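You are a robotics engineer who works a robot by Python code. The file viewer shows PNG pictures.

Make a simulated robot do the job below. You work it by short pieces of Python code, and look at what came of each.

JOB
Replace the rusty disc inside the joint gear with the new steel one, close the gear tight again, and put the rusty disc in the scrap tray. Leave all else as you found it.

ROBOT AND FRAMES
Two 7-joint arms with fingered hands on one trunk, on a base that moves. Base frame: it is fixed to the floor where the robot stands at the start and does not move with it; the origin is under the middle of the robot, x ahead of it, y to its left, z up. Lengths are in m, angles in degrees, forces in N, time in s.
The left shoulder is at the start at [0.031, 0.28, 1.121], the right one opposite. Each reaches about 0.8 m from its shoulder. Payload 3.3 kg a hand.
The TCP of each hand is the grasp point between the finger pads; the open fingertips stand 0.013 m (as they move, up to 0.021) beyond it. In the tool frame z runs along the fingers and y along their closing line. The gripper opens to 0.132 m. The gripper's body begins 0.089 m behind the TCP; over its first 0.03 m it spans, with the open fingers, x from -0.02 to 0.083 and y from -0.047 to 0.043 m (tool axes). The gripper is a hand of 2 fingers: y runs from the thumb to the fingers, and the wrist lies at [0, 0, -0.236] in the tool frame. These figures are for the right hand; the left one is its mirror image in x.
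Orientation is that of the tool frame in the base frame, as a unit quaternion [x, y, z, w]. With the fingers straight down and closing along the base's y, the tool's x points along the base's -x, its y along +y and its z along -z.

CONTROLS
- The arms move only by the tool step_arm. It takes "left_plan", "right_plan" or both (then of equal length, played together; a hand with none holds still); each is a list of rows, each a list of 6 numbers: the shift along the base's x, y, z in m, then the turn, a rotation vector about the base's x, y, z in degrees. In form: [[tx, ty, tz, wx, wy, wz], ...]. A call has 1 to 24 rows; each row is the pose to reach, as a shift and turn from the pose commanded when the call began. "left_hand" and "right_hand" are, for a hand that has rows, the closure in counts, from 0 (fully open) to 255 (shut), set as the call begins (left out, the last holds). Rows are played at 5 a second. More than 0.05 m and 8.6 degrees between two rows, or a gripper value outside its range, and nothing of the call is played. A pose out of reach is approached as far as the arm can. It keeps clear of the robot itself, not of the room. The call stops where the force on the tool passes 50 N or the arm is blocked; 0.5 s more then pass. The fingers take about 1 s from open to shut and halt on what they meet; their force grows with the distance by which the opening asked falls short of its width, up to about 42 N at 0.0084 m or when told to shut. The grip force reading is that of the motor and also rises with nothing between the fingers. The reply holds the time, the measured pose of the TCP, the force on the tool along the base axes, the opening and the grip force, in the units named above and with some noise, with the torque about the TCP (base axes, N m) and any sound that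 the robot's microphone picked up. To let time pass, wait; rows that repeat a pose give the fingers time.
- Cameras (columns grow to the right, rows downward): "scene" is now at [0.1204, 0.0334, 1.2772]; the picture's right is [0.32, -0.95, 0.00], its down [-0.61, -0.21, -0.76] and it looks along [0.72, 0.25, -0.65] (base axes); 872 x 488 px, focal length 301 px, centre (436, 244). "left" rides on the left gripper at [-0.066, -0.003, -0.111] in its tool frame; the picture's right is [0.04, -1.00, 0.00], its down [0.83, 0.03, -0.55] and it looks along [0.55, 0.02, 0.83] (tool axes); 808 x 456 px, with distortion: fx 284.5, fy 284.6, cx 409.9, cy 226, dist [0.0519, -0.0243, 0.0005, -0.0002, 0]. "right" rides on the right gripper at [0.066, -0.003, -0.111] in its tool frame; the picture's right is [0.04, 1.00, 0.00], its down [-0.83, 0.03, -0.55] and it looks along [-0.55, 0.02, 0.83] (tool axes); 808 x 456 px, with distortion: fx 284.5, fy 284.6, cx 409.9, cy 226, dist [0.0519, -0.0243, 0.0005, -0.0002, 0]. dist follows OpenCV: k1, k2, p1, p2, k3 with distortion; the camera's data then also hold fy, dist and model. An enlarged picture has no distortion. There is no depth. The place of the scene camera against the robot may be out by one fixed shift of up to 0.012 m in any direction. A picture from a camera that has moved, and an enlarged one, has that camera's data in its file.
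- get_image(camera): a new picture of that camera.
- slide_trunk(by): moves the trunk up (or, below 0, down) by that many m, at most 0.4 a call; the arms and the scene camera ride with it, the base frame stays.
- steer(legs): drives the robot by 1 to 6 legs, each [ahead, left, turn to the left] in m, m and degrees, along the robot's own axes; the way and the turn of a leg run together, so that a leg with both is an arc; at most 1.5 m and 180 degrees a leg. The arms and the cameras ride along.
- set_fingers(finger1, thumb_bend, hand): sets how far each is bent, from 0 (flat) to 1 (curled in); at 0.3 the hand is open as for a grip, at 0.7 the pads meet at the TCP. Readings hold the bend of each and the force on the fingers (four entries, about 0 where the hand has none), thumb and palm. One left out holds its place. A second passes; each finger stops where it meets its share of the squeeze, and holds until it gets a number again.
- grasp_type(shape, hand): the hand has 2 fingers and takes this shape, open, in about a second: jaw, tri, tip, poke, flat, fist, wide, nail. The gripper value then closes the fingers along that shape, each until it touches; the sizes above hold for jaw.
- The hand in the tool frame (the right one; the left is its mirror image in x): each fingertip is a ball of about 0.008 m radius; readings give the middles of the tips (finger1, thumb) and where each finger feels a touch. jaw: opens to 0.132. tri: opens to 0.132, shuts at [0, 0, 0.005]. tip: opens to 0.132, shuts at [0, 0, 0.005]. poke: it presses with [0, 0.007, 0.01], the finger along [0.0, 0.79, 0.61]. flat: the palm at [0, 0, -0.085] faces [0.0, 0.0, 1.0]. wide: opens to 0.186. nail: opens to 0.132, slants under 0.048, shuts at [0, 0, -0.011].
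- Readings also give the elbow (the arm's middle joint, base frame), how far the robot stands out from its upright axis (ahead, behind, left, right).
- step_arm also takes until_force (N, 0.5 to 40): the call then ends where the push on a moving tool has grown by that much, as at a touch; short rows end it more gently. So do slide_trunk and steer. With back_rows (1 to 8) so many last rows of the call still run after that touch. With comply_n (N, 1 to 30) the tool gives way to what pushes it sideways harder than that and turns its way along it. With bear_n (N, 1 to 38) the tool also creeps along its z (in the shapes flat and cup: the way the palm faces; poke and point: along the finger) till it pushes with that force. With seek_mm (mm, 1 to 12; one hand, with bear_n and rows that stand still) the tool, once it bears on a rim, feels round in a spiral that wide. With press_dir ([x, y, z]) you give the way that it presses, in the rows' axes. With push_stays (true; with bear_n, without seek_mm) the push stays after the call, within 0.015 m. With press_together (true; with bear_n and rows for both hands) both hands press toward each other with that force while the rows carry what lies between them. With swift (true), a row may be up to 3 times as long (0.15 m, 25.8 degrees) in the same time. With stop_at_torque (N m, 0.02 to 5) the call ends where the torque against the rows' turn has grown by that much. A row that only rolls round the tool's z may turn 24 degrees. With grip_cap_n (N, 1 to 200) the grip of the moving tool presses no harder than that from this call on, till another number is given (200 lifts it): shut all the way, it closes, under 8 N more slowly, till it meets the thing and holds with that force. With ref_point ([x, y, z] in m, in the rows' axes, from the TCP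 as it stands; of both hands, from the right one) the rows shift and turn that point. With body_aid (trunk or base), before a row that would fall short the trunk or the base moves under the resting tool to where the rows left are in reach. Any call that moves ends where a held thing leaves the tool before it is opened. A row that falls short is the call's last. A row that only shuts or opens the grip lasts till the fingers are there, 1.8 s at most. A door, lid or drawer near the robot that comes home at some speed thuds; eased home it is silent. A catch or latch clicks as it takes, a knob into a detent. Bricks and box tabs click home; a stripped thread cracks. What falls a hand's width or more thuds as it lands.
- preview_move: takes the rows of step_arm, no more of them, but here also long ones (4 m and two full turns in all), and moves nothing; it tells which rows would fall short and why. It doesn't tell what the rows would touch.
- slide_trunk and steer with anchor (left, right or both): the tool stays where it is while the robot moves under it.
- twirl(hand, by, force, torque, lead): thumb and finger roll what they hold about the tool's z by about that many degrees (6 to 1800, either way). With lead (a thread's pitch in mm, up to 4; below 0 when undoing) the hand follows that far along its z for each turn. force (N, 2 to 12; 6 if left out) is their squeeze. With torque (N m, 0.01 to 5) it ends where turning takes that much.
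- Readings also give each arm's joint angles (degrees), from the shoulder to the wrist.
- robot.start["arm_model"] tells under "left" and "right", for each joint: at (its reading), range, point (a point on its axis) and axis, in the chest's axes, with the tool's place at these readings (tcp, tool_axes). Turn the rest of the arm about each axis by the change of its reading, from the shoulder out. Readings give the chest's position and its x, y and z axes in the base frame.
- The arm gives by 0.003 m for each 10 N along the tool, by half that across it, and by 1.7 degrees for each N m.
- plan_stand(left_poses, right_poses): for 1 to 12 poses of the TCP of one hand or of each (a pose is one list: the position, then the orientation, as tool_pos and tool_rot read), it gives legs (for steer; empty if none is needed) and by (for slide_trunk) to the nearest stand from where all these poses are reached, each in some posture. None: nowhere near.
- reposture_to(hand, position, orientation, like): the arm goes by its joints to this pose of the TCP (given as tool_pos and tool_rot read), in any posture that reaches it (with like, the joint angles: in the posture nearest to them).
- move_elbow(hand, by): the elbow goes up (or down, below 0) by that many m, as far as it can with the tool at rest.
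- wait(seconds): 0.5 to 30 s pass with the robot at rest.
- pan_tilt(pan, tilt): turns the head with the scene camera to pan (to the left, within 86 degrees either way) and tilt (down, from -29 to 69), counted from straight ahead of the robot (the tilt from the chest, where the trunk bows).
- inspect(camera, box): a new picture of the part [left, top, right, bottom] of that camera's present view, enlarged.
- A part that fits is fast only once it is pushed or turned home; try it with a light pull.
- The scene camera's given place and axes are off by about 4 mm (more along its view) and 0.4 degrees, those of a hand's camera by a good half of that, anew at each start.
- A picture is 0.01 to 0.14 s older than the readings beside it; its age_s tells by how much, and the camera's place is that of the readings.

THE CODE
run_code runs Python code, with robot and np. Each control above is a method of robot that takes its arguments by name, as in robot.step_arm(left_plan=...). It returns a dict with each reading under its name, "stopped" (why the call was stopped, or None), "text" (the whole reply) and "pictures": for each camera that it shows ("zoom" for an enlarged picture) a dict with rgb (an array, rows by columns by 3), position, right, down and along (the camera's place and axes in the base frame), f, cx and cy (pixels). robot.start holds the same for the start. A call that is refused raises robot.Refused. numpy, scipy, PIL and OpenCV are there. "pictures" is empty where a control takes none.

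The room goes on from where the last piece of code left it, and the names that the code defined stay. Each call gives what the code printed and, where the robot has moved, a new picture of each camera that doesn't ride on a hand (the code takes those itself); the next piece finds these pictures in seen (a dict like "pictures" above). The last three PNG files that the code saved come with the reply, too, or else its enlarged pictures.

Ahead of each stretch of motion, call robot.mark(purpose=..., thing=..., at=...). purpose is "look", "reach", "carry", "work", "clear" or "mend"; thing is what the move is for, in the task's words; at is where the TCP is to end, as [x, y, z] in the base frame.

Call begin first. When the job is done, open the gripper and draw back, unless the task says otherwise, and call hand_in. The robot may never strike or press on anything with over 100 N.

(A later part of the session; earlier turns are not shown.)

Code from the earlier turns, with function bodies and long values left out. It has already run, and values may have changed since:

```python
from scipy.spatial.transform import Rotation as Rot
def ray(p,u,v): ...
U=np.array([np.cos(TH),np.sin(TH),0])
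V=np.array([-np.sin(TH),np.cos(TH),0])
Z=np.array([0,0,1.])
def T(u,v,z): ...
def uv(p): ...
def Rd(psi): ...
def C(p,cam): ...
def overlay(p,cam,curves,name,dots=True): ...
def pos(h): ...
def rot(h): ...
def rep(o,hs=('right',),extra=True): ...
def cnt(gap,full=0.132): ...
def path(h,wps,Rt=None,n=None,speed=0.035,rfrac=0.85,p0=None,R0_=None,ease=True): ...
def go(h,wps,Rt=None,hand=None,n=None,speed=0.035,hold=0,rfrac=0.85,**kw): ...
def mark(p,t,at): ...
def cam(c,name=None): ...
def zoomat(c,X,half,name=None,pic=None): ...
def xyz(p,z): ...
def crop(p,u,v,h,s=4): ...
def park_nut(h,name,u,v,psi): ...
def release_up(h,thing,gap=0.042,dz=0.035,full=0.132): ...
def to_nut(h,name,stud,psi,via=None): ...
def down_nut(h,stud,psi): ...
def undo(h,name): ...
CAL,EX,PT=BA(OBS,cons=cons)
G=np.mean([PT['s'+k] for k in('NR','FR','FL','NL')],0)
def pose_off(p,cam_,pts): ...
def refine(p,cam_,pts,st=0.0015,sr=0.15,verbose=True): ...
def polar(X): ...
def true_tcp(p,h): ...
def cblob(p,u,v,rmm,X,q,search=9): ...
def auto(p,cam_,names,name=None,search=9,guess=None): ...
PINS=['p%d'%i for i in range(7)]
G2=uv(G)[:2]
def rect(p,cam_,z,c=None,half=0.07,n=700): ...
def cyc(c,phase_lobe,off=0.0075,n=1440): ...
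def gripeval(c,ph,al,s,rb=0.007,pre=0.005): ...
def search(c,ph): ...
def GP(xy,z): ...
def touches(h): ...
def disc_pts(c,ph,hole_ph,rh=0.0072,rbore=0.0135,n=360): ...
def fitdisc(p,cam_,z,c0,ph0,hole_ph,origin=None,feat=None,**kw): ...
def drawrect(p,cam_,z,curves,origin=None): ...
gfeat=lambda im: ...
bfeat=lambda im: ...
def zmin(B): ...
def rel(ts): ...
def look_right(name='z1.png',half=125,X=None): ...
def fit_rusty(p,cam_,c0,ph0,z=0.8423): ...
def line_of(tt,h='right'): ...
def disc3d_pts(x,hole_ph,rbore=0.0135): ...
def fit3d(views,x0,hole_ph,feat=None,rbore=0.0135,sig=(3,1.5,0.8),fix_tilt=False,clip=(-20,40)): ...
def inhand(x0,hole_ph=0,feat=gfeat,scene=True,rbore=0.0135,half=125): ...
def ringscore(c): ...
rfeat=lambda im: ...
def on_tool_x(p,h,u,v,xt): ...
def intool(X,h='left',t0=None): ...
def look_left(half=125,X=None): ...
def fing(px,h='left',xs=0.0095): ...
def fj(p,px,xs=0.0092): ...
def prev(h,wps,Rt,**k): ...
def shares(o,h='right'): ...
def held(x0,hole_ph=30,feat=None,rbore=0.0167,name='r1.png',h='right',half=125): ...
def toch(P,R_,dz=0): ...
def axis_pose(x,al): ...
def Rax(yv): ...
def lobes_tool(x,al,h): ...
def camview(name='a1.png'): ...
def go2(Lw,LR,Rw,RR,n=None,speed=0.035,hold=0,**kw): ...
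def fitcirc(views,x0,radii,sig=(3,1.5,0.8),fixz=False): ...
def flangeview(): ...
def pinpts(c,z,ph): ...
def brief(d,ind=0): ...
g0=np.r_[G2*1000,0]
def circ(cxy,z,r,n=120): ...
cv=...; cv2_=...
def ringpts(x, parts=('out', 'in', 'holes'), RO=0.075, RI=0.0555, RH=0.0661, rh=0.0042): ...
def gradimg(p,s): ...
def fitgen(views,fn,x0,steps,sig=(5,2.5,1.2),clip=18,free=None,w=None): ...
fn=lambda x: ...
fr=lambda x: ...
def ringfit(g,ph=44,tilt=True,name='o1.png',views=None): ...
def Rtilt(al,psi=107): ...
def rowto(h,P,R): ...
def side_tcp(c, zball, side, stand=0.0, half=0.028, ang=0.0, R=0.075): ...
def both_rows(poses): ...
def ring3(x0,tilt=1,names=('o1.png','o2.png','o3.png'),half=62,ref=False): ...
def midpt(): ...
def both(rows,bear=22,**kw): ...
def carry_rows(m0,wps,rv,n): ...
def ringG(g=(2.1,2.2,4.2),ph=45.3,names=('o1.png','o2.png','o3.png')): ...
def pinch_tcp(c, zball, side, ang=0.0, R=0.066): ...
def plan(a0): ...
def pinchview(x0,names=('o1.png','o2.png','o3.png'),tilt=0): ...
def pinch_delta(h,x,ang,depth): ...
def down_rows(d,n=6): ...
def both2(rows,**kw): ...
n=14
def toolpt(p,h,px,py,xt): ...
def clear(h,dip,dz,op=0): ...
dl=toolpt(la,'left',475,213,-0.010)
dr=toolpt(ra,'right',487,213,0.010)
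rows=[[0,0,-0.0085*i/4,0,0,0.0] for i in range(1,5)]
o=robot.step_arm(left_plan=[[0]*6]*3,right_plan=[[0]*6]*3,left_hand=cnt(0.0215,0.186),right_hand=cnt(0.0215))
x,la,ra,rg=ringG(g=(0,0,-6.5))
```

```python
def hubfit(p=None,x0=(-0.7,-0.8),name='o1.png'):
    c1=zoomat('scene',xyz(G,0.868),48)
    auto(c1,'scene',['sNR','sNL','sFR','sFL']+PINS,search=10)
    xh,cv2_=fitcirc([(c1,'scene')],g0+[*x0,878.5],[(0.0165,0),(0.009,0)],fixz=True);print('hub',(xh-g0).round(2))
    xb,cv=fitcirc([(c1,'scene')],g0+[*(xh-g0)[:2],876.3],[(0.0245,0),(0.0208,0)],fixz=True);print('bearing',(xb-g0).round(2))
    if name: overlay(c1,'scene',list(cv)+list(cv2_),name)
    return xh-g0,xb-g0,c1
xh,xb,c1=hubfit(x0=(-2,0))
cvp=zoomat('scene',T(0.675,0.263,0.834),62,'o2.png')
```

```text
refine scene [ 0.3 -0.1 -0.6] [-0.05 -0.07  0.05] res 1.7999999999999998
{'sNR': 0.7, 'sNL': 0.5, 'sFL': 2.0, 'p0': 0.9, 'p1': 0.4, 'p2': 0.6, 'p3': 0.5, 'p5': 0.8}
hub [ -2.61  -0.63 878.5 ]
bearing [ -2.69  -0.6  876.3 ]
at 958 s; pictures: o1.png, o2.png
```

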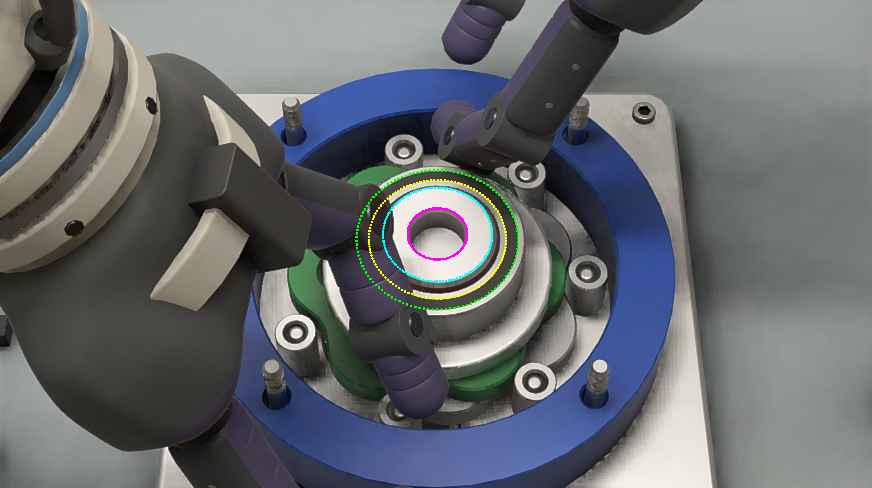

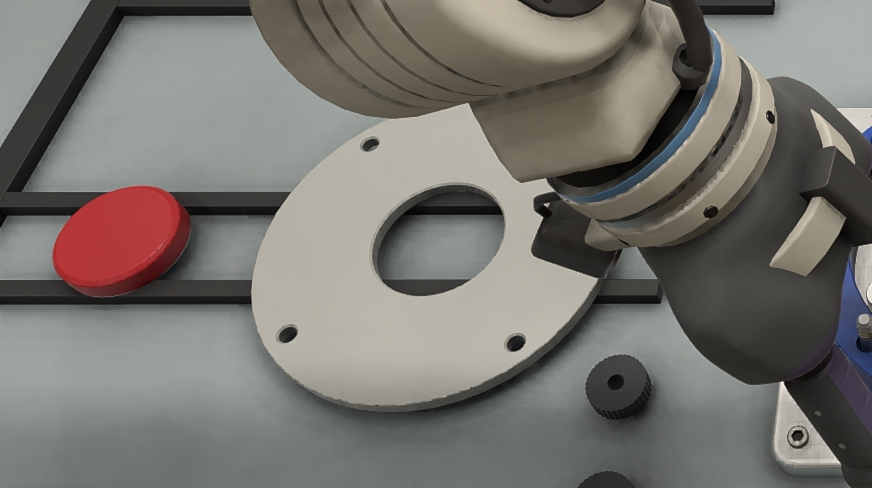

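```python
p=uv(pos('right'))
mark('clear','blue ring',T(0.655,-0.17,0.905))
rows=path('right',[T(p[0]+0.003,p[1],0.895),T(0.728,-0.015,0.918),T(0.69,-0.10,0.915),T(0.655,-0.17,0.905)],Rd(107),n=14,rfrac=1.0)
# keep the lean until the fingers are above the studs
R0=np.array(rows)[:,3:].copy()
for i,r_ in enumerate(rows):
    t=max(0,(i+1-3)/11); r_[3:]=list(R0[-1]*(t*t*(3-2*t)))
o=robot.step_arm(right_plan=rows); rep(o,('right',))
xh,xb,c1=hubfit(x0=(-2.5,-0.6),name=None)
mark('mend','bearing',pos('left'))
o=robot.step_arm(left_plan=[[0]*6]*3,left_hand=cnt(0.029,0.186)); rep(o,('left',))
xh,xb,c1=hubfit(x0=(-1.5,-0.6))
r=zoomat('right',xyz(G,0.868),52,'o2.png')
```

```text
t 961.7 stopped: None
  > right joints allow a turn about the tool's z of: [170.0, -170.0]
  > stops so far: 2, the hardest at 76 N
  right uvz [ 0.6534 -0.169   0.9048] yaw 107.1 zaxis [ 0.001 -0.002 -1.   ] F [0.3, 0.8, -0.9] Tq [0.02, -0.02, 0.03] gap 0.0219 grip 0.0 [0.0, 0.0, 0.1, 0.0, 0.1, 0.0]
    tips [[0.0006, 0.019, 0.0049], [0.0, -0.0194, 0.0055]] q [121.6, 25.7, -111.9, 115.7, -71.0, 19.5, -1.6]
refine scene [ 0.5 -0.3 -0.8] [-0.02 -0.02  0.  ] res 1.68
{'sNR': 0.0, 'sNL': 0.4, 'sFR': 1.9, 'sFL': 1.5, 'p1': 0.9, 'p2': 0.5, 'p3': 0.8, 'p5': 1.0}
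hub [ -2.77  -0.65 878.5 ]
bearing [ -2.83  -0.58 876.3 ]
t 963.2 stopped: None
  > left_mean force: [-0.61, -0.14, 0.3]
  > left_touch: [-, [-0.0056, -0.0303, 0.0081]]
  > right_mean force: [0.09, 0.18, -0.23]
  > left joints allow a turn about the tool's z of: [180.0, -170.0]
  > stops so far: 2, the hardest at 76 N
  left uvz [0.6007 0.0364 0.8684] yaw 100.6 zaxis [-0.052 -0.492 -0.869] F [-0.1, 0.2, 1.6] Tq [0.01, -0.01, 0.01] gap 0.0291 grip 0.1 [0.1, 0.0, 0.1, 0.0, 1.0, 0.0]
    tips [[-0.0003, 0.0239, 0.0068], [0.0008, -0.0232, 0.0039]] q [103.6, 19.6, -104.9, 118.6, -45.7, 2.4, 2.8]
refine scene [ 0.7 -0.2 -1. ] [-0.02 -0.03  0.01] res 1.92
{'sNR': 0.5, 'sNL': 0.8, 'sFR': 1.9, 'sFL': 1.7, 'p1': 0.7, 'p2': 0.3, 'p3': 0.4, 'p4': 2.1, 'p5': 0.8}
hub [ -2.17  -0.72 878.5 ]
bearing [ -2.23  -0.64 876.3 ]
at 963 s; pictures: scene, o1.png, o2.png
```

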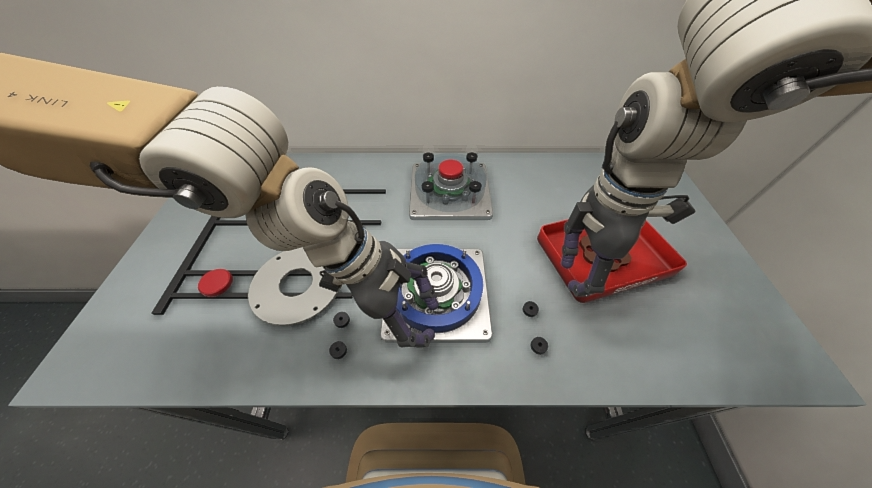

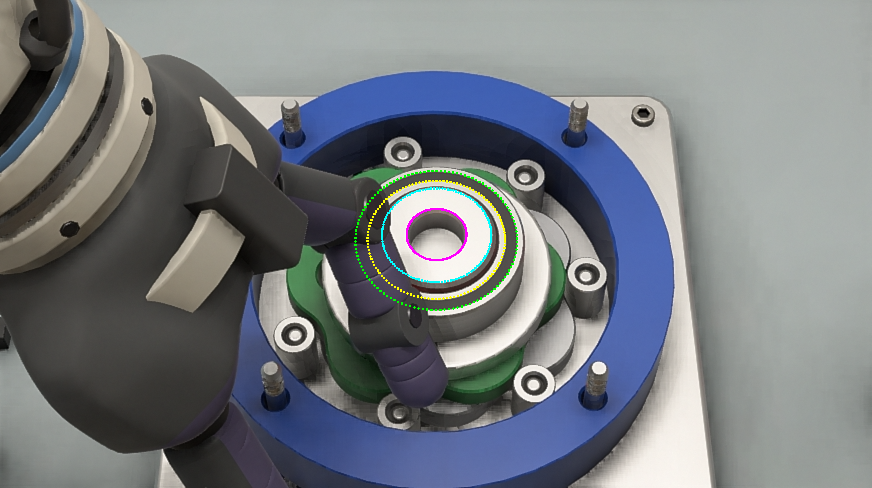

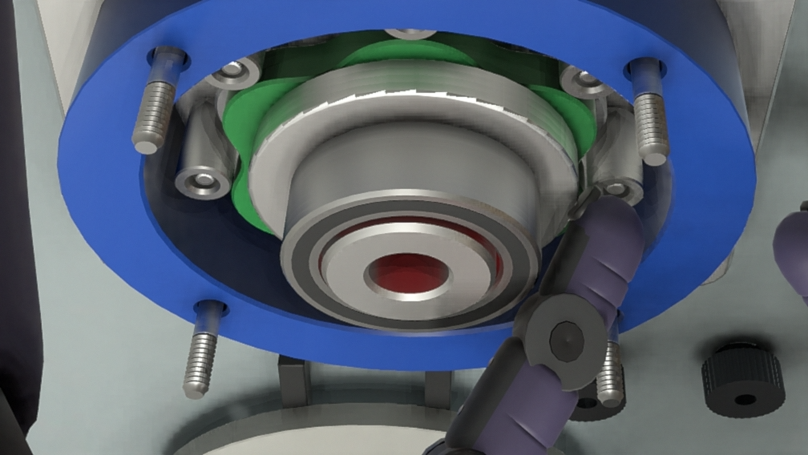

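```python
def hub2(x0=(-1.5,-0.6),names=('o1.png','o2.png')):
    c1=zoomat('scene',xyz(G,0.868),48); auto(c1,'scene',['sNR','sNL','sFR','sFL']+PINS,search=10)
    r=zoomat('right',xyz(G,0.868),52); auto(r,'right',['sNR','sNL','sFR','sFL'],search=12)
    for vw in ([(c1,'scene')],[(r,'right')]):
        xh,cv2_=fitcirc(vw,g0+[*x0,878.5],[(0.0165,0),(0.009,0)],fixz=True)
        xb,cv=fitcirc(vw,g0+[*(xh-g0)[:2],876.3],[(0.0245,0),(0.0208,0)],fixz=True);print(vw[0][1],'hub',(xh-g0).round(2),'bearing',(xb-g0).round(2))
    S=[np.array([PT[k] for k in ['sNR','sNL','sFR','sFL']])]
    if names: overlay(c1,'scene',list(cv)+list(cv2_)+S,names[0]); overlay(r,'right',list(cv)+list(cv2_)+S,names[1])
hub2(names=None)
o=robot.step_arm(left_plan=[[0]*6]*3,left_hand=cnt(0.0335,0.186)); rep(o,('left',))
hub2(x0=(-0.7,-0.6))
```

```text
refine scene [ 0.6 -0.3 -1. ] [-0.01 -0.04  0.01] res 2.04
{'sNR': 0.5, 'sNL': 0.6, 'sFR': 2.2, 'sFL': 1.9, 'p0': 1.1, 'p1': 0.7, 'p2': 0.3, 'p3': 0.4, 'p4': 2.1, 'p5': 0.7}
refine right [-0.5 -4.9  0.5] [ 0.45  0.26 -0.12] res 4.56
{'sNL': 1.2, 'sFR': 4.6, 'sFL': 4.1}
scene hub [ -2.16  -0.74 878.5 ] bearing [ -2.23  -0.63 876.3 ]
right hub [ -1.38  -0.5  878.5 ] bearing [ -1.93  -0.47 876.3 ]
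t 964.2 stopped: None
  > left_mean force: [-1.08, -0.61, 0.84]
  > left_touch: [-, [-0.0043, -0.0329, 0.0082]]
  > right_mean force: [0.15, 0.05, 0.0]
  > left joints allow a turn about the tool's z of: [180.0, -170.0]
  > stops so far: 2, the hardest at 76 N
  left uvz [0.6003 0.0355 0.8679] yaw 100.3 zaxis [-0.055 -0.489 -0.871] F [-1.3, -1.5, 1.0] Tq [-0.03, -0.06, -0.01] gap 0.0342 grip 0.0 [0.1, 0.0, 0.1, 0.1, 1.7, 0.1]
    tips [[-0.0001, 0.0258, 0.0055], [-0.0001, -0.0263, 0.0036]] q [103.6, 19.6, -104.9, 118.6, -45.7, 2.4, 2.8]
refine scene [ 0.8 -0.2 -1. ] [-0.02 -0.02  0.  ] res 1.7999999999999998
{'sNR': 0.3, 'sNL': 0.8, 'sFR': 1.7, 'sFL': 1.6, 'p2': 0.5, 'p3': 0.5, 'p4': 1.9, 'p5': 0.9}
refine right [-0.4 -5.   0.5] [ 0.45  0.29 -0.13] res 4.68
{'sNL': 1.4, 'sFR': 4.7, 'sFL': 4.0}
scene hub [  0.7   -0.78 878.5 ] bearing [  0.65  -0.69 876.3 ]
right hub [  1.57  -0.53 878.5 ] bearing [  1.   -0.5 876.3]
at 964 s; pictures: scene, o1.png, o2.png
```

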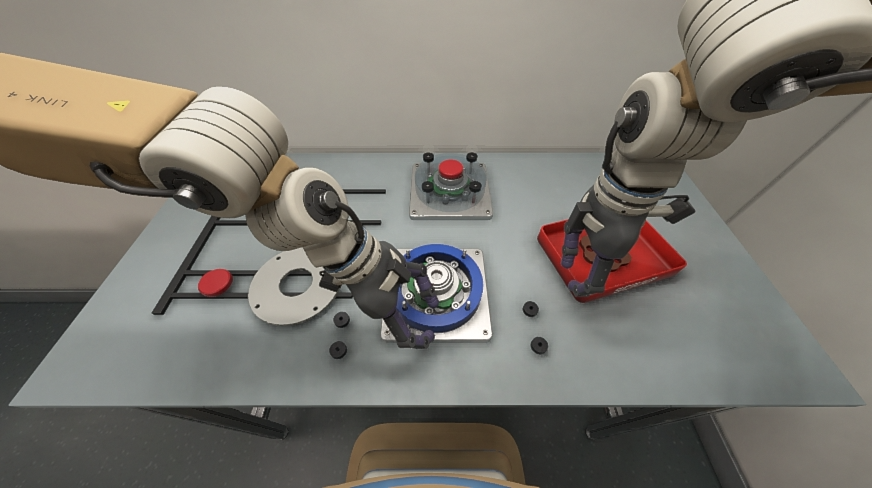

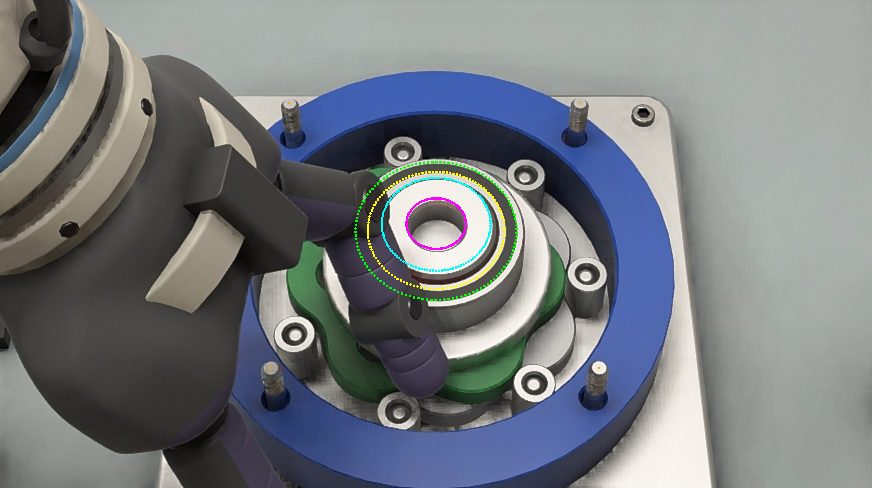

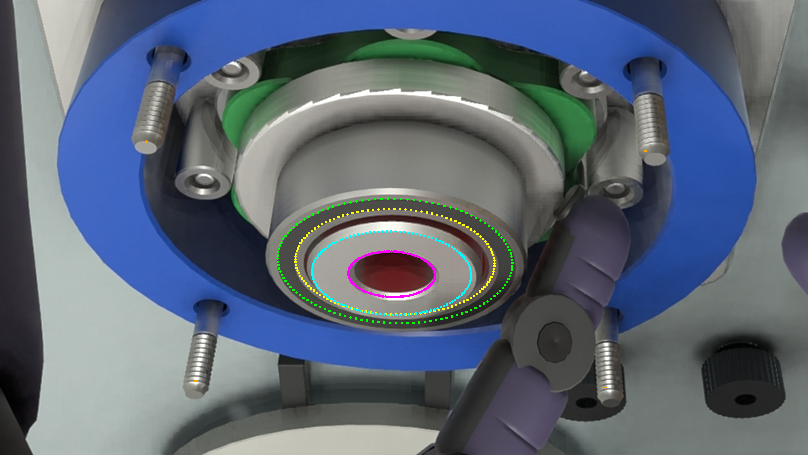

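```python
cvp=zoomat('scene',T(0.675,0.27,0.834),50,'o1.png')
fc=lambda x: ringpts([*x[:4],0,0],RO=x[4]/1000,RI=x[5]/1000,RH=x[6]/1000,rh=x[7]/1000)
xc=fitgen([(cvp,'scene')],fc,[674.5,263,834,45,75,28.5,66,3.8],[2,2,0,1,.5,.5,.5,.3],sig=(6,3,1.5,1)); print(xc.round(2))
overlay(cvp,'scene',fc(xc),'o2.png')
z1=zoomat('scene',T(xc[0]/1000,xc[1]/1000,0.834),25,'o3.png')
z2=zoomat('right',xyz(G,0.872),36,'o4.png')
```

```text
[678.95 262.68 834.    43.01  75.1   27.38  66.22   3.51]
at 964 s; pictures: o2.png, o3.png, o4.png
```

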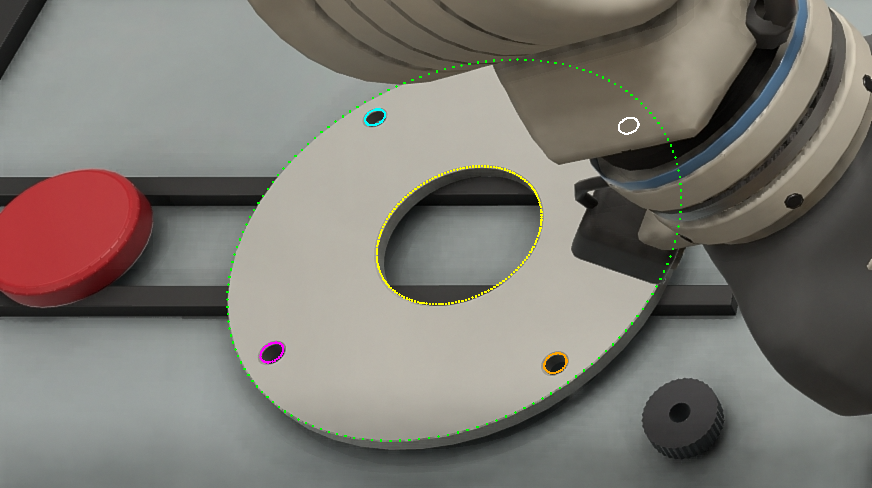

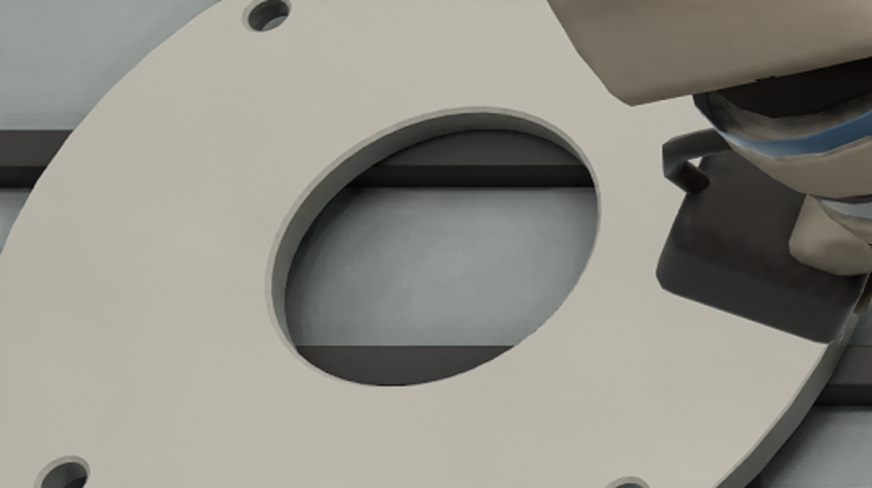

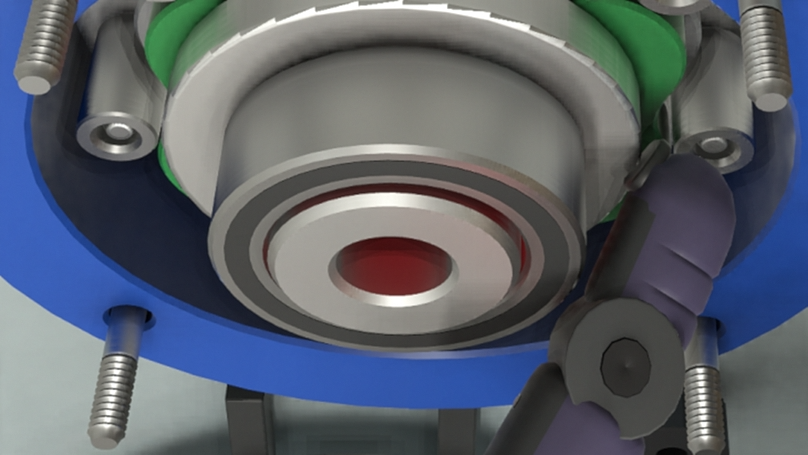

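```python
p=uv(pos('left'))
mark('mend','bearing',GP((0,-0.0004),0.8755))
rows=path('left',[T(p[0]-0.002,p[1],0.89),T(0.612,0.034,0.908),T(0.645,0.029,0.910),GP((0,0),0.903)],Rd(100.5),n=10,rfrac=1.0)
R0=np.array(rows)[:,3:].copy()
for i,r_ in enumerate(rows):
    t=max(0,(i+1-2)/8); r_[3:]=list(R0[-1]*(t*t*(3-2*t)))
o=robot.step_arm(left_plan=rows); rep(o,('left',))
la=zoomat('left',xyz(G,0.872),150)
auto(la,'left',['sNR','sFR','sNL','sFL'],search=12)
print('true tcp',uv(true_tcp(la,'left'))-np.r_[G2,0])
xh,cv2_=fitcirc([(la,'left')],g0+[1.5,-0.7,878.5],[(0.0165,0),(0.009,0)],fixz=True)
xb,cv=fitcirc([(la,'left')],g0+[1.5,-0.7,876.3],[(0.0245,0),(0.0208,0)],fixz=True);print('hub',(xh-g0).round(2),'bearing',(xb-g0).round(2))
S=[np.array([PT[k] for k in ['sNR','sNL','sFR','sFL']])]
overlay(la,'left',list(cv)+list(cv2_)+S,'o1.png')
r=zoomat('right',xyz(G,0.868),52,'o2.png')
```

```text
Traceback (most recent call last):
  File "code249", line 3, in <module>
    rows=path('left',[T(p[0]-0.002,p[1],0.89),T(0.612,0.034,0.908),T(0.645,0.029,0.910),GP((0,0),0.903)],Rd(100.5),n=10,rfrac=1.0)
                                                                                                         ~~^^^^^^^
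  File "code6", line 7, in Rd
    def Rd(psi): return Rot.from_euler('z',psi,degrees=True)*R0
                        ~~~~~~~~~~~~~~~~~~~~~~~~~~~~~~~~~~~~^~~
TypeError: Argument 'other' has incorrect type (expected scipy.spatial.transform._rotation.Rotation, got numpy.ndarray)
at 964 s; pictures: none, as the robot has not moved
```

```python
R0=Rot.from_matrix(np.diag([-1.,1,-1]))
print((Rd(107)*rot('right').inv()).magnitude()*57.3)
def late_turn(rows,skip):
    w=np.array(rows[-1][3:]); n=len(rows)
    for i,r_ in enumerate(rows):
        t=max(0,(i+1-skip)/(n-skip)); r_[3:]=list(w*(t*t*(3-2*t)))
    return rows
p=uv(pos('left'))
mark('mend','bearing',GP((0,-0.0004),0.8755))
rows=late_turn(path('left',[T(p[0]-0.002,p[1],0.89),T(0.612,0.034,0.908),T(0.645,0.029,0.910),GP((0,0),0.903)],Rd(100.5),n=10,rfrac=1.0),2)
o=robot.step_arm(left_plan=rows); rep(o,('left',))
la=zoomat('left',xyz(G,0.872),150)
auto(la,'left',['sNR','sFR','sNL','sFL'],search=12)
print('true tcp',uv(true_tcp(la,'left'))-np.r_[G2,0])
xh,cv2_=fitcirc([(la,'left')],g0+[1.5,-0.7,878.5],[(0.0165,0),(0.009,0)],fixz=True)
xb,cv=fitcirc([(la,'left')],g0+[1.5,-0.7,876.3],[(0.0245,0),(0.0208,0)],fixz=True);print('hub',(xh-g0).round(2),'bearing',(xb-g0).round(2))
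S=[np.array([PT[k] for k in ['sNR','sNL','sFR','sFL']])]
overlay(la,'left',list(cv)+list(cv2_)+S,'o1.png')
r=zoomat('right',xyz(G,0.868),52,'o2.png')
```

```text
0.1833328278479408
t 967.0 stopped: None
  > left joints allow a turn about the tool's z of: [20.0, -180.0]
  > stops so far: 2, the hardest at 76 N
  left uvz [0.6683 0.0269 0.9032] yaw 100.5 zaxis [ 0.  0. -1.] F [-0.4, -0.1, -0.9] Tq [0.03, 0.02, 0.0] gap 0.0314 grip 0.1 [0.0, 0.1, 0.1, 0.0, 0.1, 0.1]
    tips [[-0.0001, 0.0258, 0.0055], [0.0001, -0.0265, 0.0047]] q [119.7, -13.2, -111.4, 80.2, -66.7, 30.4, -1.9]
refine left [-0.4 -0.7  1.3] [-0.02  0.01  0.  ] res 0.36
{'sNL': 0.4, 'sFL': 0.3}
true tcp [ 0.0015 -0.      0.9045]
hub [  1.94   0.33 878.5 ] bearing [  1.53   0.13 876.3 ]
at 967 s; pictures: scene, o1.png, o2.png
```

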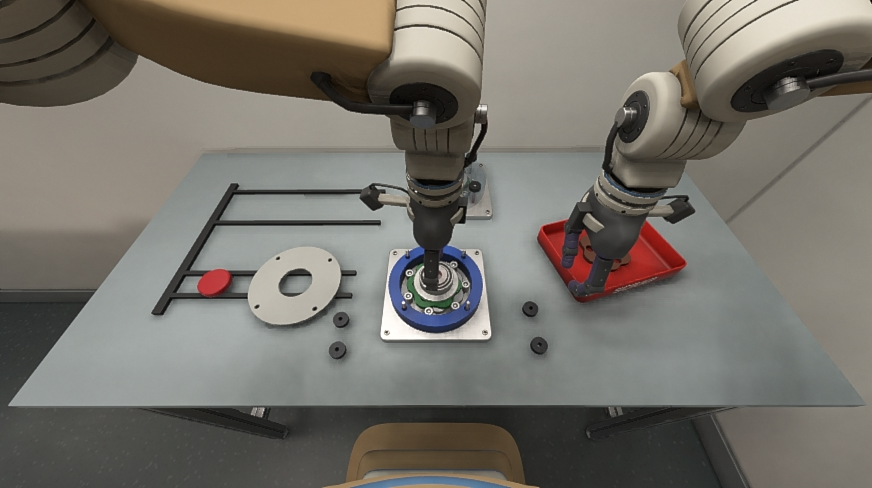

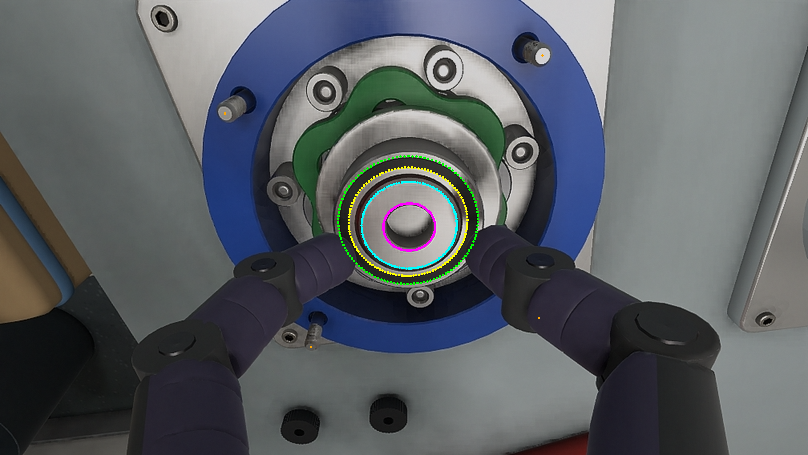

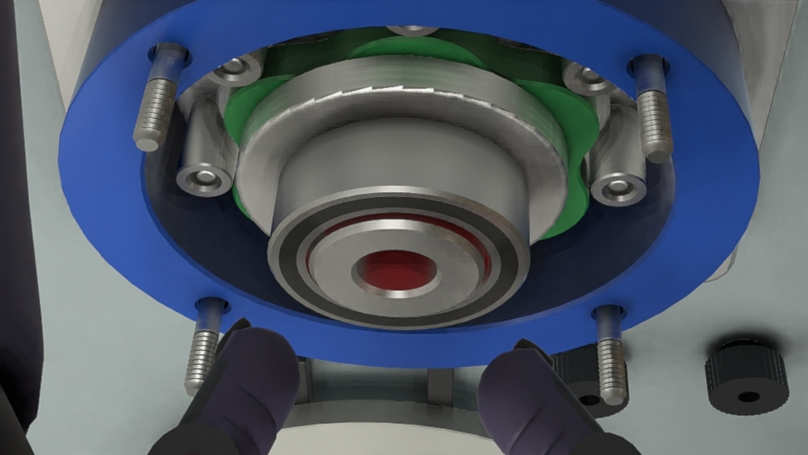

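```python
d=-0.0022*U-0.0004*V-0.028*Z
rows=[[*(d*[1,1,0]*0.5),0,0,0],[*(d*[1,1,0]),0,0,0]]+[[d[0],d[1],d[2]*k,0,0,0] for k in (0.15,0.45,0.75,0.95,1)]
o=robot.step_arm(left_plan=rows,left_hand=cnt(0.068,0.186),until_force=6); rep(o,('left',))
def leftcheck(name='o1.png',x0=(1.5,-0.3)):
    la=zoomat('left',xyz(G,0.872),175)
    auto(la,'left',['sNR','sFR','sNL','sFL'],search=12)
    print('true tcp',(uv(true_tcp(la,'left'))-np.r_[G2,0]).round(4))
    xh,cv2_=fitcirc([(la,'left')],g0+[*x0,878.5],[(0.0165,0),(0.009,0)],fixz=True)
    xb,cv=fitcirc([(la,'left')],g0+[*x0,876.3],[(0.0245,0),(0.0208,0)],fixz=True);print('hub',(xh-g0).round(2),'bearing',(xb-g0).round(2))
    overlay(la,'left',list(cv)+list(cv2_)+S,name)
    r=zoomat('right',xyz(G,0.868),52,'o2.png')
leftcheck()
```

```text
t 969.1 stopped: None
  > left joints allow a turn about the tool's z of: [30.0, -180.0]
  > stops so far: 2, the hardest at 76 N
  left uvz [0.6659 0.0266 0.8749] yaw 100.5 zaxis [ 0.  0. -1.] F [0.5, -0.6, 0.1] Tq [0.05, 0.02, 0.02] gap 0.0674 grip 0.0 [0.1, 0.0, 0.1, 0.0, 0.0, 0.0]
    tips [[-0.0005, 0.0407, 0.0056], [-0.0009, -0.0431, 0.0036]] q [116.1, -13.4, -112.7, 81.3, -65.2, 26.5, -0.8]
refine left [-1.  -0.2  1.2] [-0.02  0.02 -0.  ] res 0.36
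{'sNL': 0.4, 'sFL': 0.1}
true tcp [-0.0015  0.0001  0.8761]
hub [  1.91   0.5  878.5 ] bearing [  1.48   0.21 876.3 ]
at 969 s; pictures: scene, o1.png, o2.png
```

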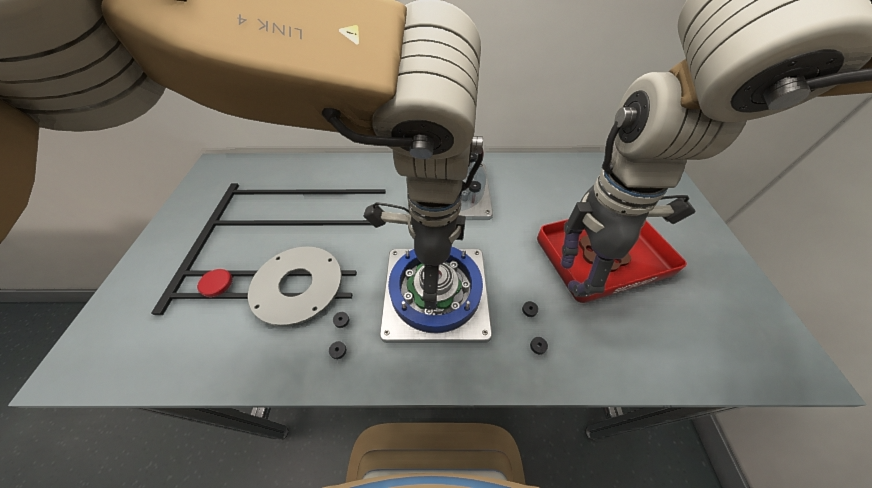

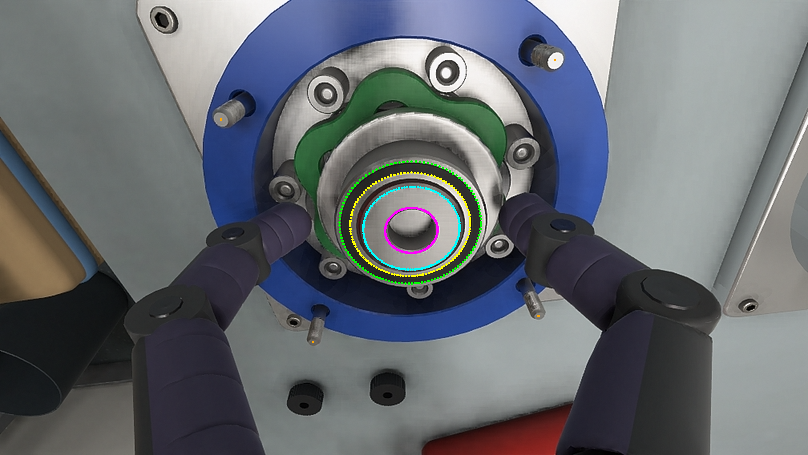

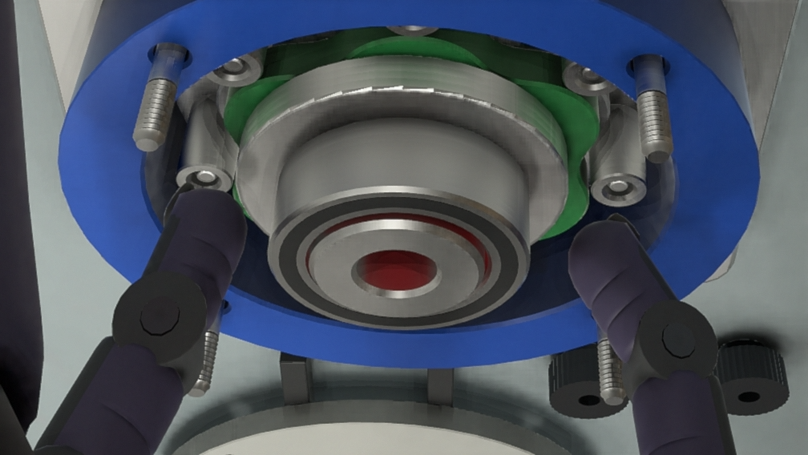

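```python
o=robot.step_arm(left_plan=[[0]*6]*3,left_hand=cnt(0.057,0.186),grip_cap_n=4); rep(o,('left',))
leftcheck(x0=(0,0))
```

```text
t 970.3 stopped: None
  > left_mean force: [0.28, 0.1, -0.04]
  > right_mean force: [0.07, -0.26, 0.19]
  > left joints allow a turn about the tool's z of: [30.0, -180.0]
  > stops so far: 2, the hardest at 76 N
  left uvz [0.6659 0.0266 0.8751] yaw 100.5 zaxis [ 0.  0. -1.] F [0.4, 0.2, 0.4] Tq [0.02, 0.02, 0.0] gap 0.0571 grip 0.1 [0.0, 0.1, 0.0, 0.1, 0.1, 0.0]
    tips [[0.0004, 0.0356, 0.0053], [-0.0002, -0.0372, 0.0048]] q [116.1, -13.4, -112.6, 81.3, -65.2, 26.5, -0.7]
refine left [-1.  -0.3  1.2] [-0.02  0.02 -0.  ] res 0.36
{'sNL': 0.4, 'sFL': 0.1}
true tcp [-0.0015  0.      0.8763]
hub [  1.45   0.54 878.5 ] bearing [  0.97   0.21 876.3 ]
at 970 s; pictures: scene, o1.png, o2.png
```

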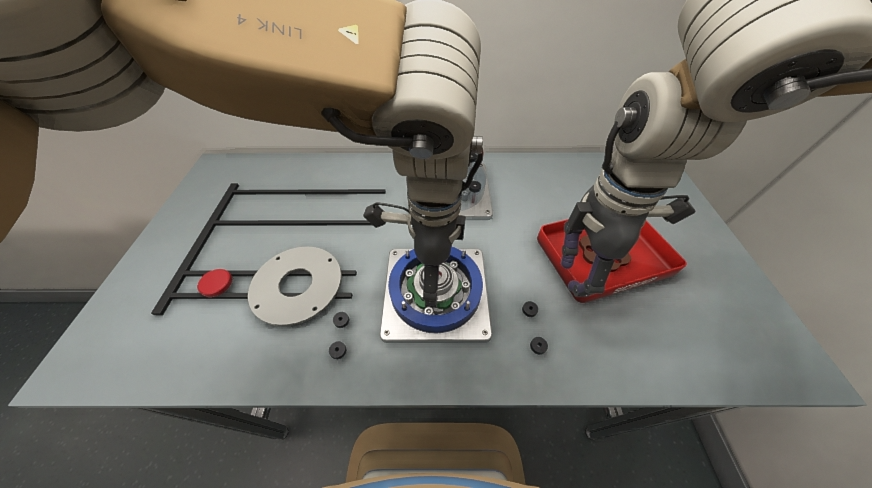

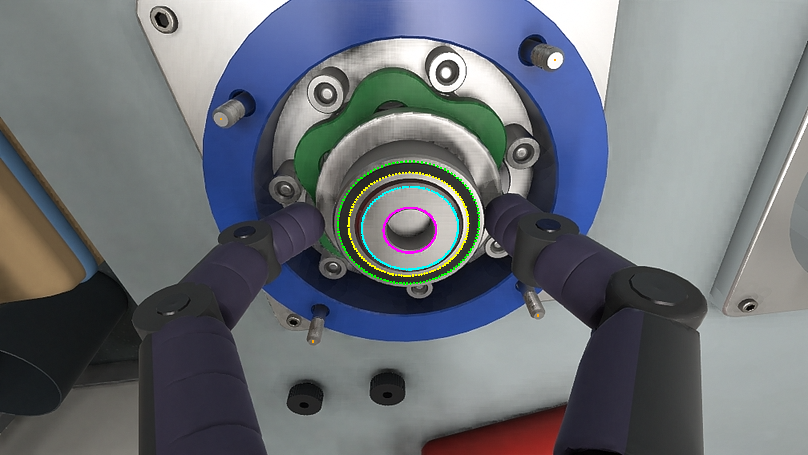

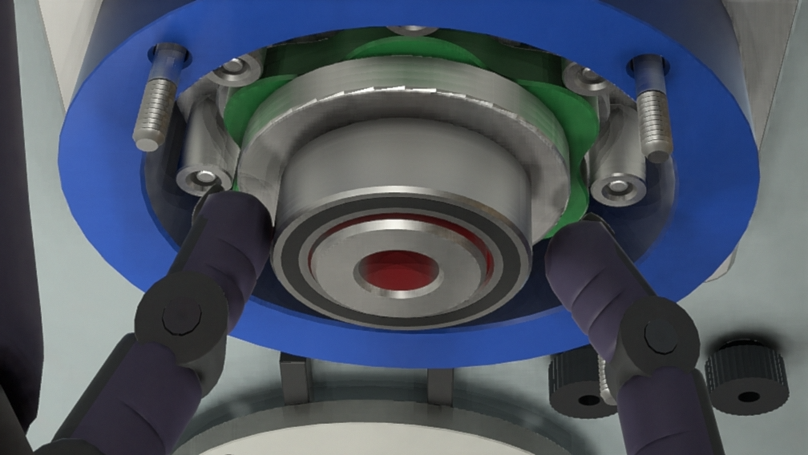

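```python
o=robot.step_arm(left_plan=[[0]*6]*3,left_hand=cnt(0.057,0.186)+3); rep(o,('left',))
leftcheck(x0=(0,0))
cvp=zoomat('scene',T(0.679,0.263,0.834),55)
fcv=lambda x: ringpts(x[:6],RO=0.075,RI=0.0275,RH=0.0661,rh=0.0035)
xc=fitgen([(cvp,'scene')],fcv,[679,262.7,834,43,0,0],[2,2,0,1,0,0],sig=(4,2,1)); print(xc.round(2))
overlay(cvp,'scene',fcv(xc),'o3.png')
```

```text
t 971.2 stopped: None
  > left_mean force: [0.14, -0.22, -0.13]
  > right_mean force: [-0.03, 0.05, 0.03]
  > left joints allow a turn about the tool's z of: [30.0, -180.0]
  > stops so far: 2, the hardest at 76 N
  left uvz [0.6659 0.0266 0.8751] yaw 100.5 zaxis [ 0.  0. -1.] F [-0.1, 0.1, -0.3] Tq [0.01, -0.03, 0.04] gap 0.0555 grip 0.1 [0.0, 0.1, 0.0, 0.0, 0.3, 0.1]
    tips [[-0.0002, 0.0343, 0.0044], [-0.0002, -0.0366, 0.005]] q [116.1, -13.4, -112.6, 81.3, -65.2, 26.5, -0.7]
refine left [-0.5 -0.6 -0.1] [-0.01  0.01 -0.01] res 0.12
{'sFL': 0.1}
true tcp [-0.001  -0.0002  0.8751]
hub [  1.57   1.12 878.5 ] bearing [  1.09   0.73 876.3 ]
[678.74 263.84 834.    43.04   0.     0.  ]
at 971 s; pictures: scene, o1.png, o2.png, o3.png
```

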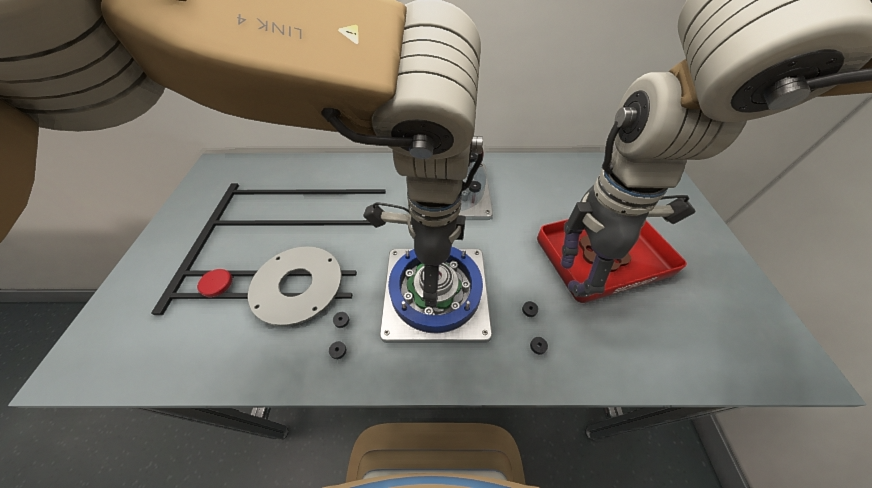

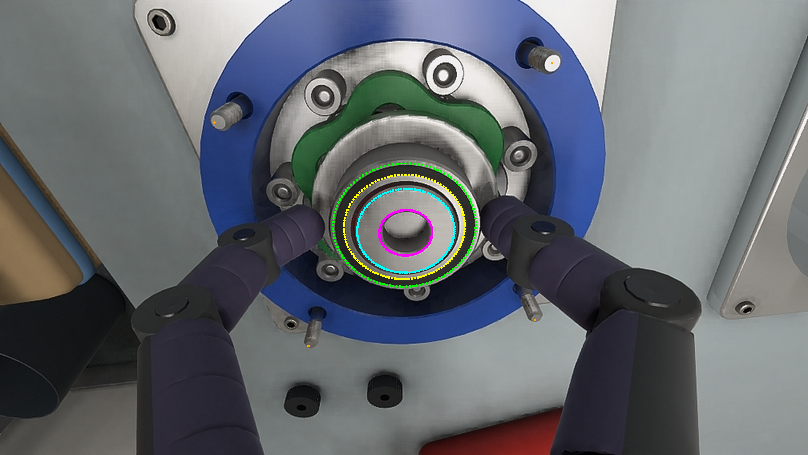

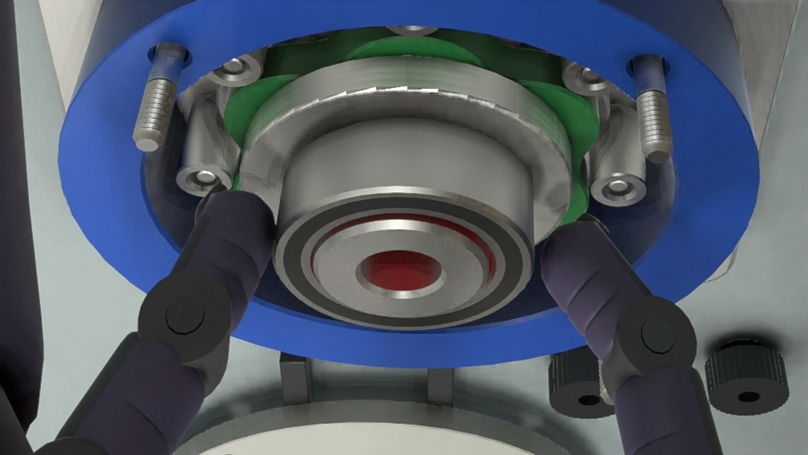

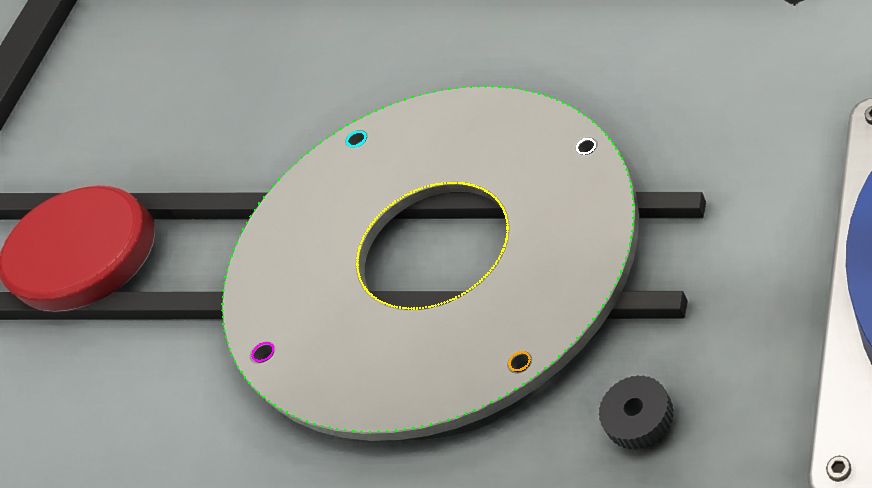

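```python
tg=T(0.6788,0.2633,0.8315)
mark('reach','cover',tg)
o=robot.step_arm(left_plan=[[0,0,z,0,0,0] for z in (0,0.005,0.016,0.027)],left_hand=cnt(0.068,0.186)); rep(o,('left',))
go('left',[T(0.669,0.07,0.912),T(0.677,0.22,0.895),T(0.6788,0.2633,0.858)],Rd(98.5),hand=cnt(0.166,0.186),speed=0.03)
def coverfit(g,ph,tilt=0,name='o1.png',z=None):
    la=cam('left'); t=uv(pos('left'))*1000
    x0=[*(t+g),ph,0,0]
    if z is not None: x0[2]=z
    x=fitgen([(la,'left')],fcv,x0,[2,2,2,1,tilt,tilt],sig=(4,2,1))
    print('cover',x.round(2),'rel',(x[:3]-t).round(1))
    if name: overlay(la,'left',fcv(x),name)
    return x,la
xc,la=coverfit([0,0,0],43,z=834)
```

```text
t 972.6 stopped: None
  > left joints allow a turn about the tool's z of: [20.0, -180.0]
  > stops so far: 2, the hardest at 76 N
  left uvz [0.6641 0.0276 0.901 ] yaw 100.5 zaxis [ 0.001 -0.002 -1.   ] F [-0.7, -0.4, -0.2] Tq [-0.01, 0.01, -0.02] gap 0.0676 grip 0.2 [0.0, 0.0, 0.0, 0.1, 0.0, 0.0]
    tips [[0.0008, 0.0422, 0.0052], [0.0007, -0.0414, 0.0056]] q [119.5, -12.6, -110.6, 81.4, -67.0, 29.5, -1.3]
t 975.3 stopped: None
  > left joints allow a turn about the tool's z of: [160.0, -190.0]
  > stops so far: 2, the hardest at 76 N
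  left uvz [0.6791 0.2625 0.8584] yaw 98.7 zaxis [ 0.    -0.004 -1.   ] F [0.6, 0.7, 0.5] Tq [-0.04, -0.01, -0.01] gap 0.1645 grip 0.0 [0.0, 0.0, 0.1, 0.1, 0.0, 0.1]
    tips [[0.0001, 0.0909, -0.0057], [0.0004, -0.0916, -0.0064]] q [119.0, 27.7, -123.5, 110.1, -62.8, 14.8, -19.3]
cover [678.56 262.84 832.94  42.97   0.     0.  ] rel [ -0.6   0.3 -25.5]
at 975 s; pictures: scene, o1.png
```

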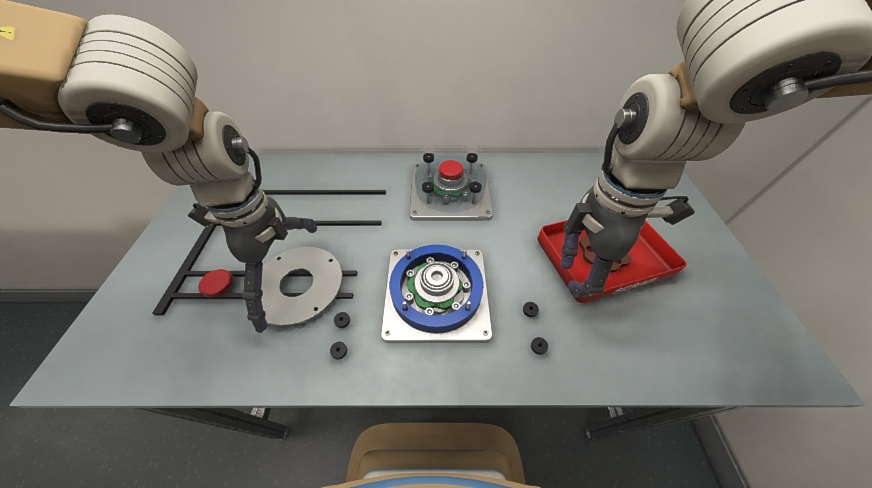

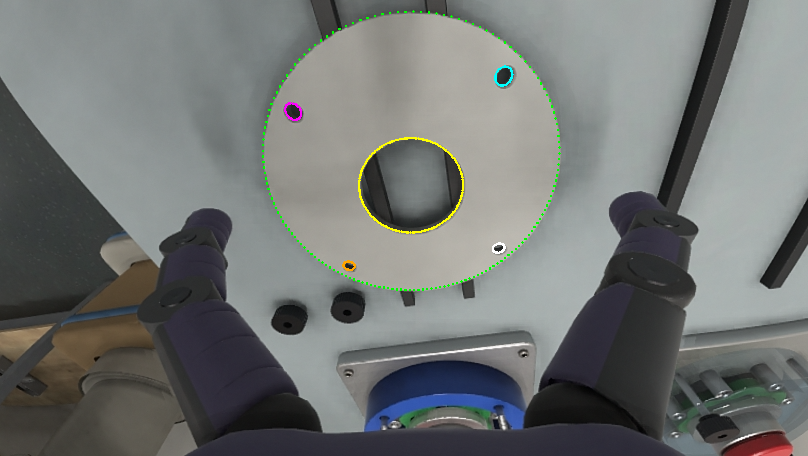

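```python
d=-0.0006*U+0.0003*V-0.0275*Z
o=robot.step_arm(left_plan=down_rows(d,6),left_hand=cnt(0.158,0.186),until_force=5); rep(o,('left',))
xc,la=coverfit([0,0,2],43)
rg=zoomat('scene',T(0.678,0.263,0.84),62,'o2.png')
```

```text
t 977.5 stopped: None
  > left joints allow a turn about the tool's z of: [160.0, -190.0]
  > stops so far: 2, the hardest at 76 N
  left uvz [0.6788 0.2632 0.8318] yaw 98.7 zaxis [ 0.    -0.004 -1.   ] F [0.2, 0.2, -0.8] Tq [-0.05, -0.01, 0.01] gap 0.1565 grip 0.1 [0.0, 0.1, 0.0, 0.0, 0.0, 0.0]
    tips [[0.0001, 0.0874, -0.0026], [-0.0004, -0.0889, -0.0043]] q [115.0, 27.2, -124.6, 109.1, -61.1, 11.0, -19.7]
cover [677.07 262.36 833.6   42.81   0.     0.  ] rel [-1.8 -0.9  1.8]
at 977 s; pictures: scene, o1.png, o2.png
```

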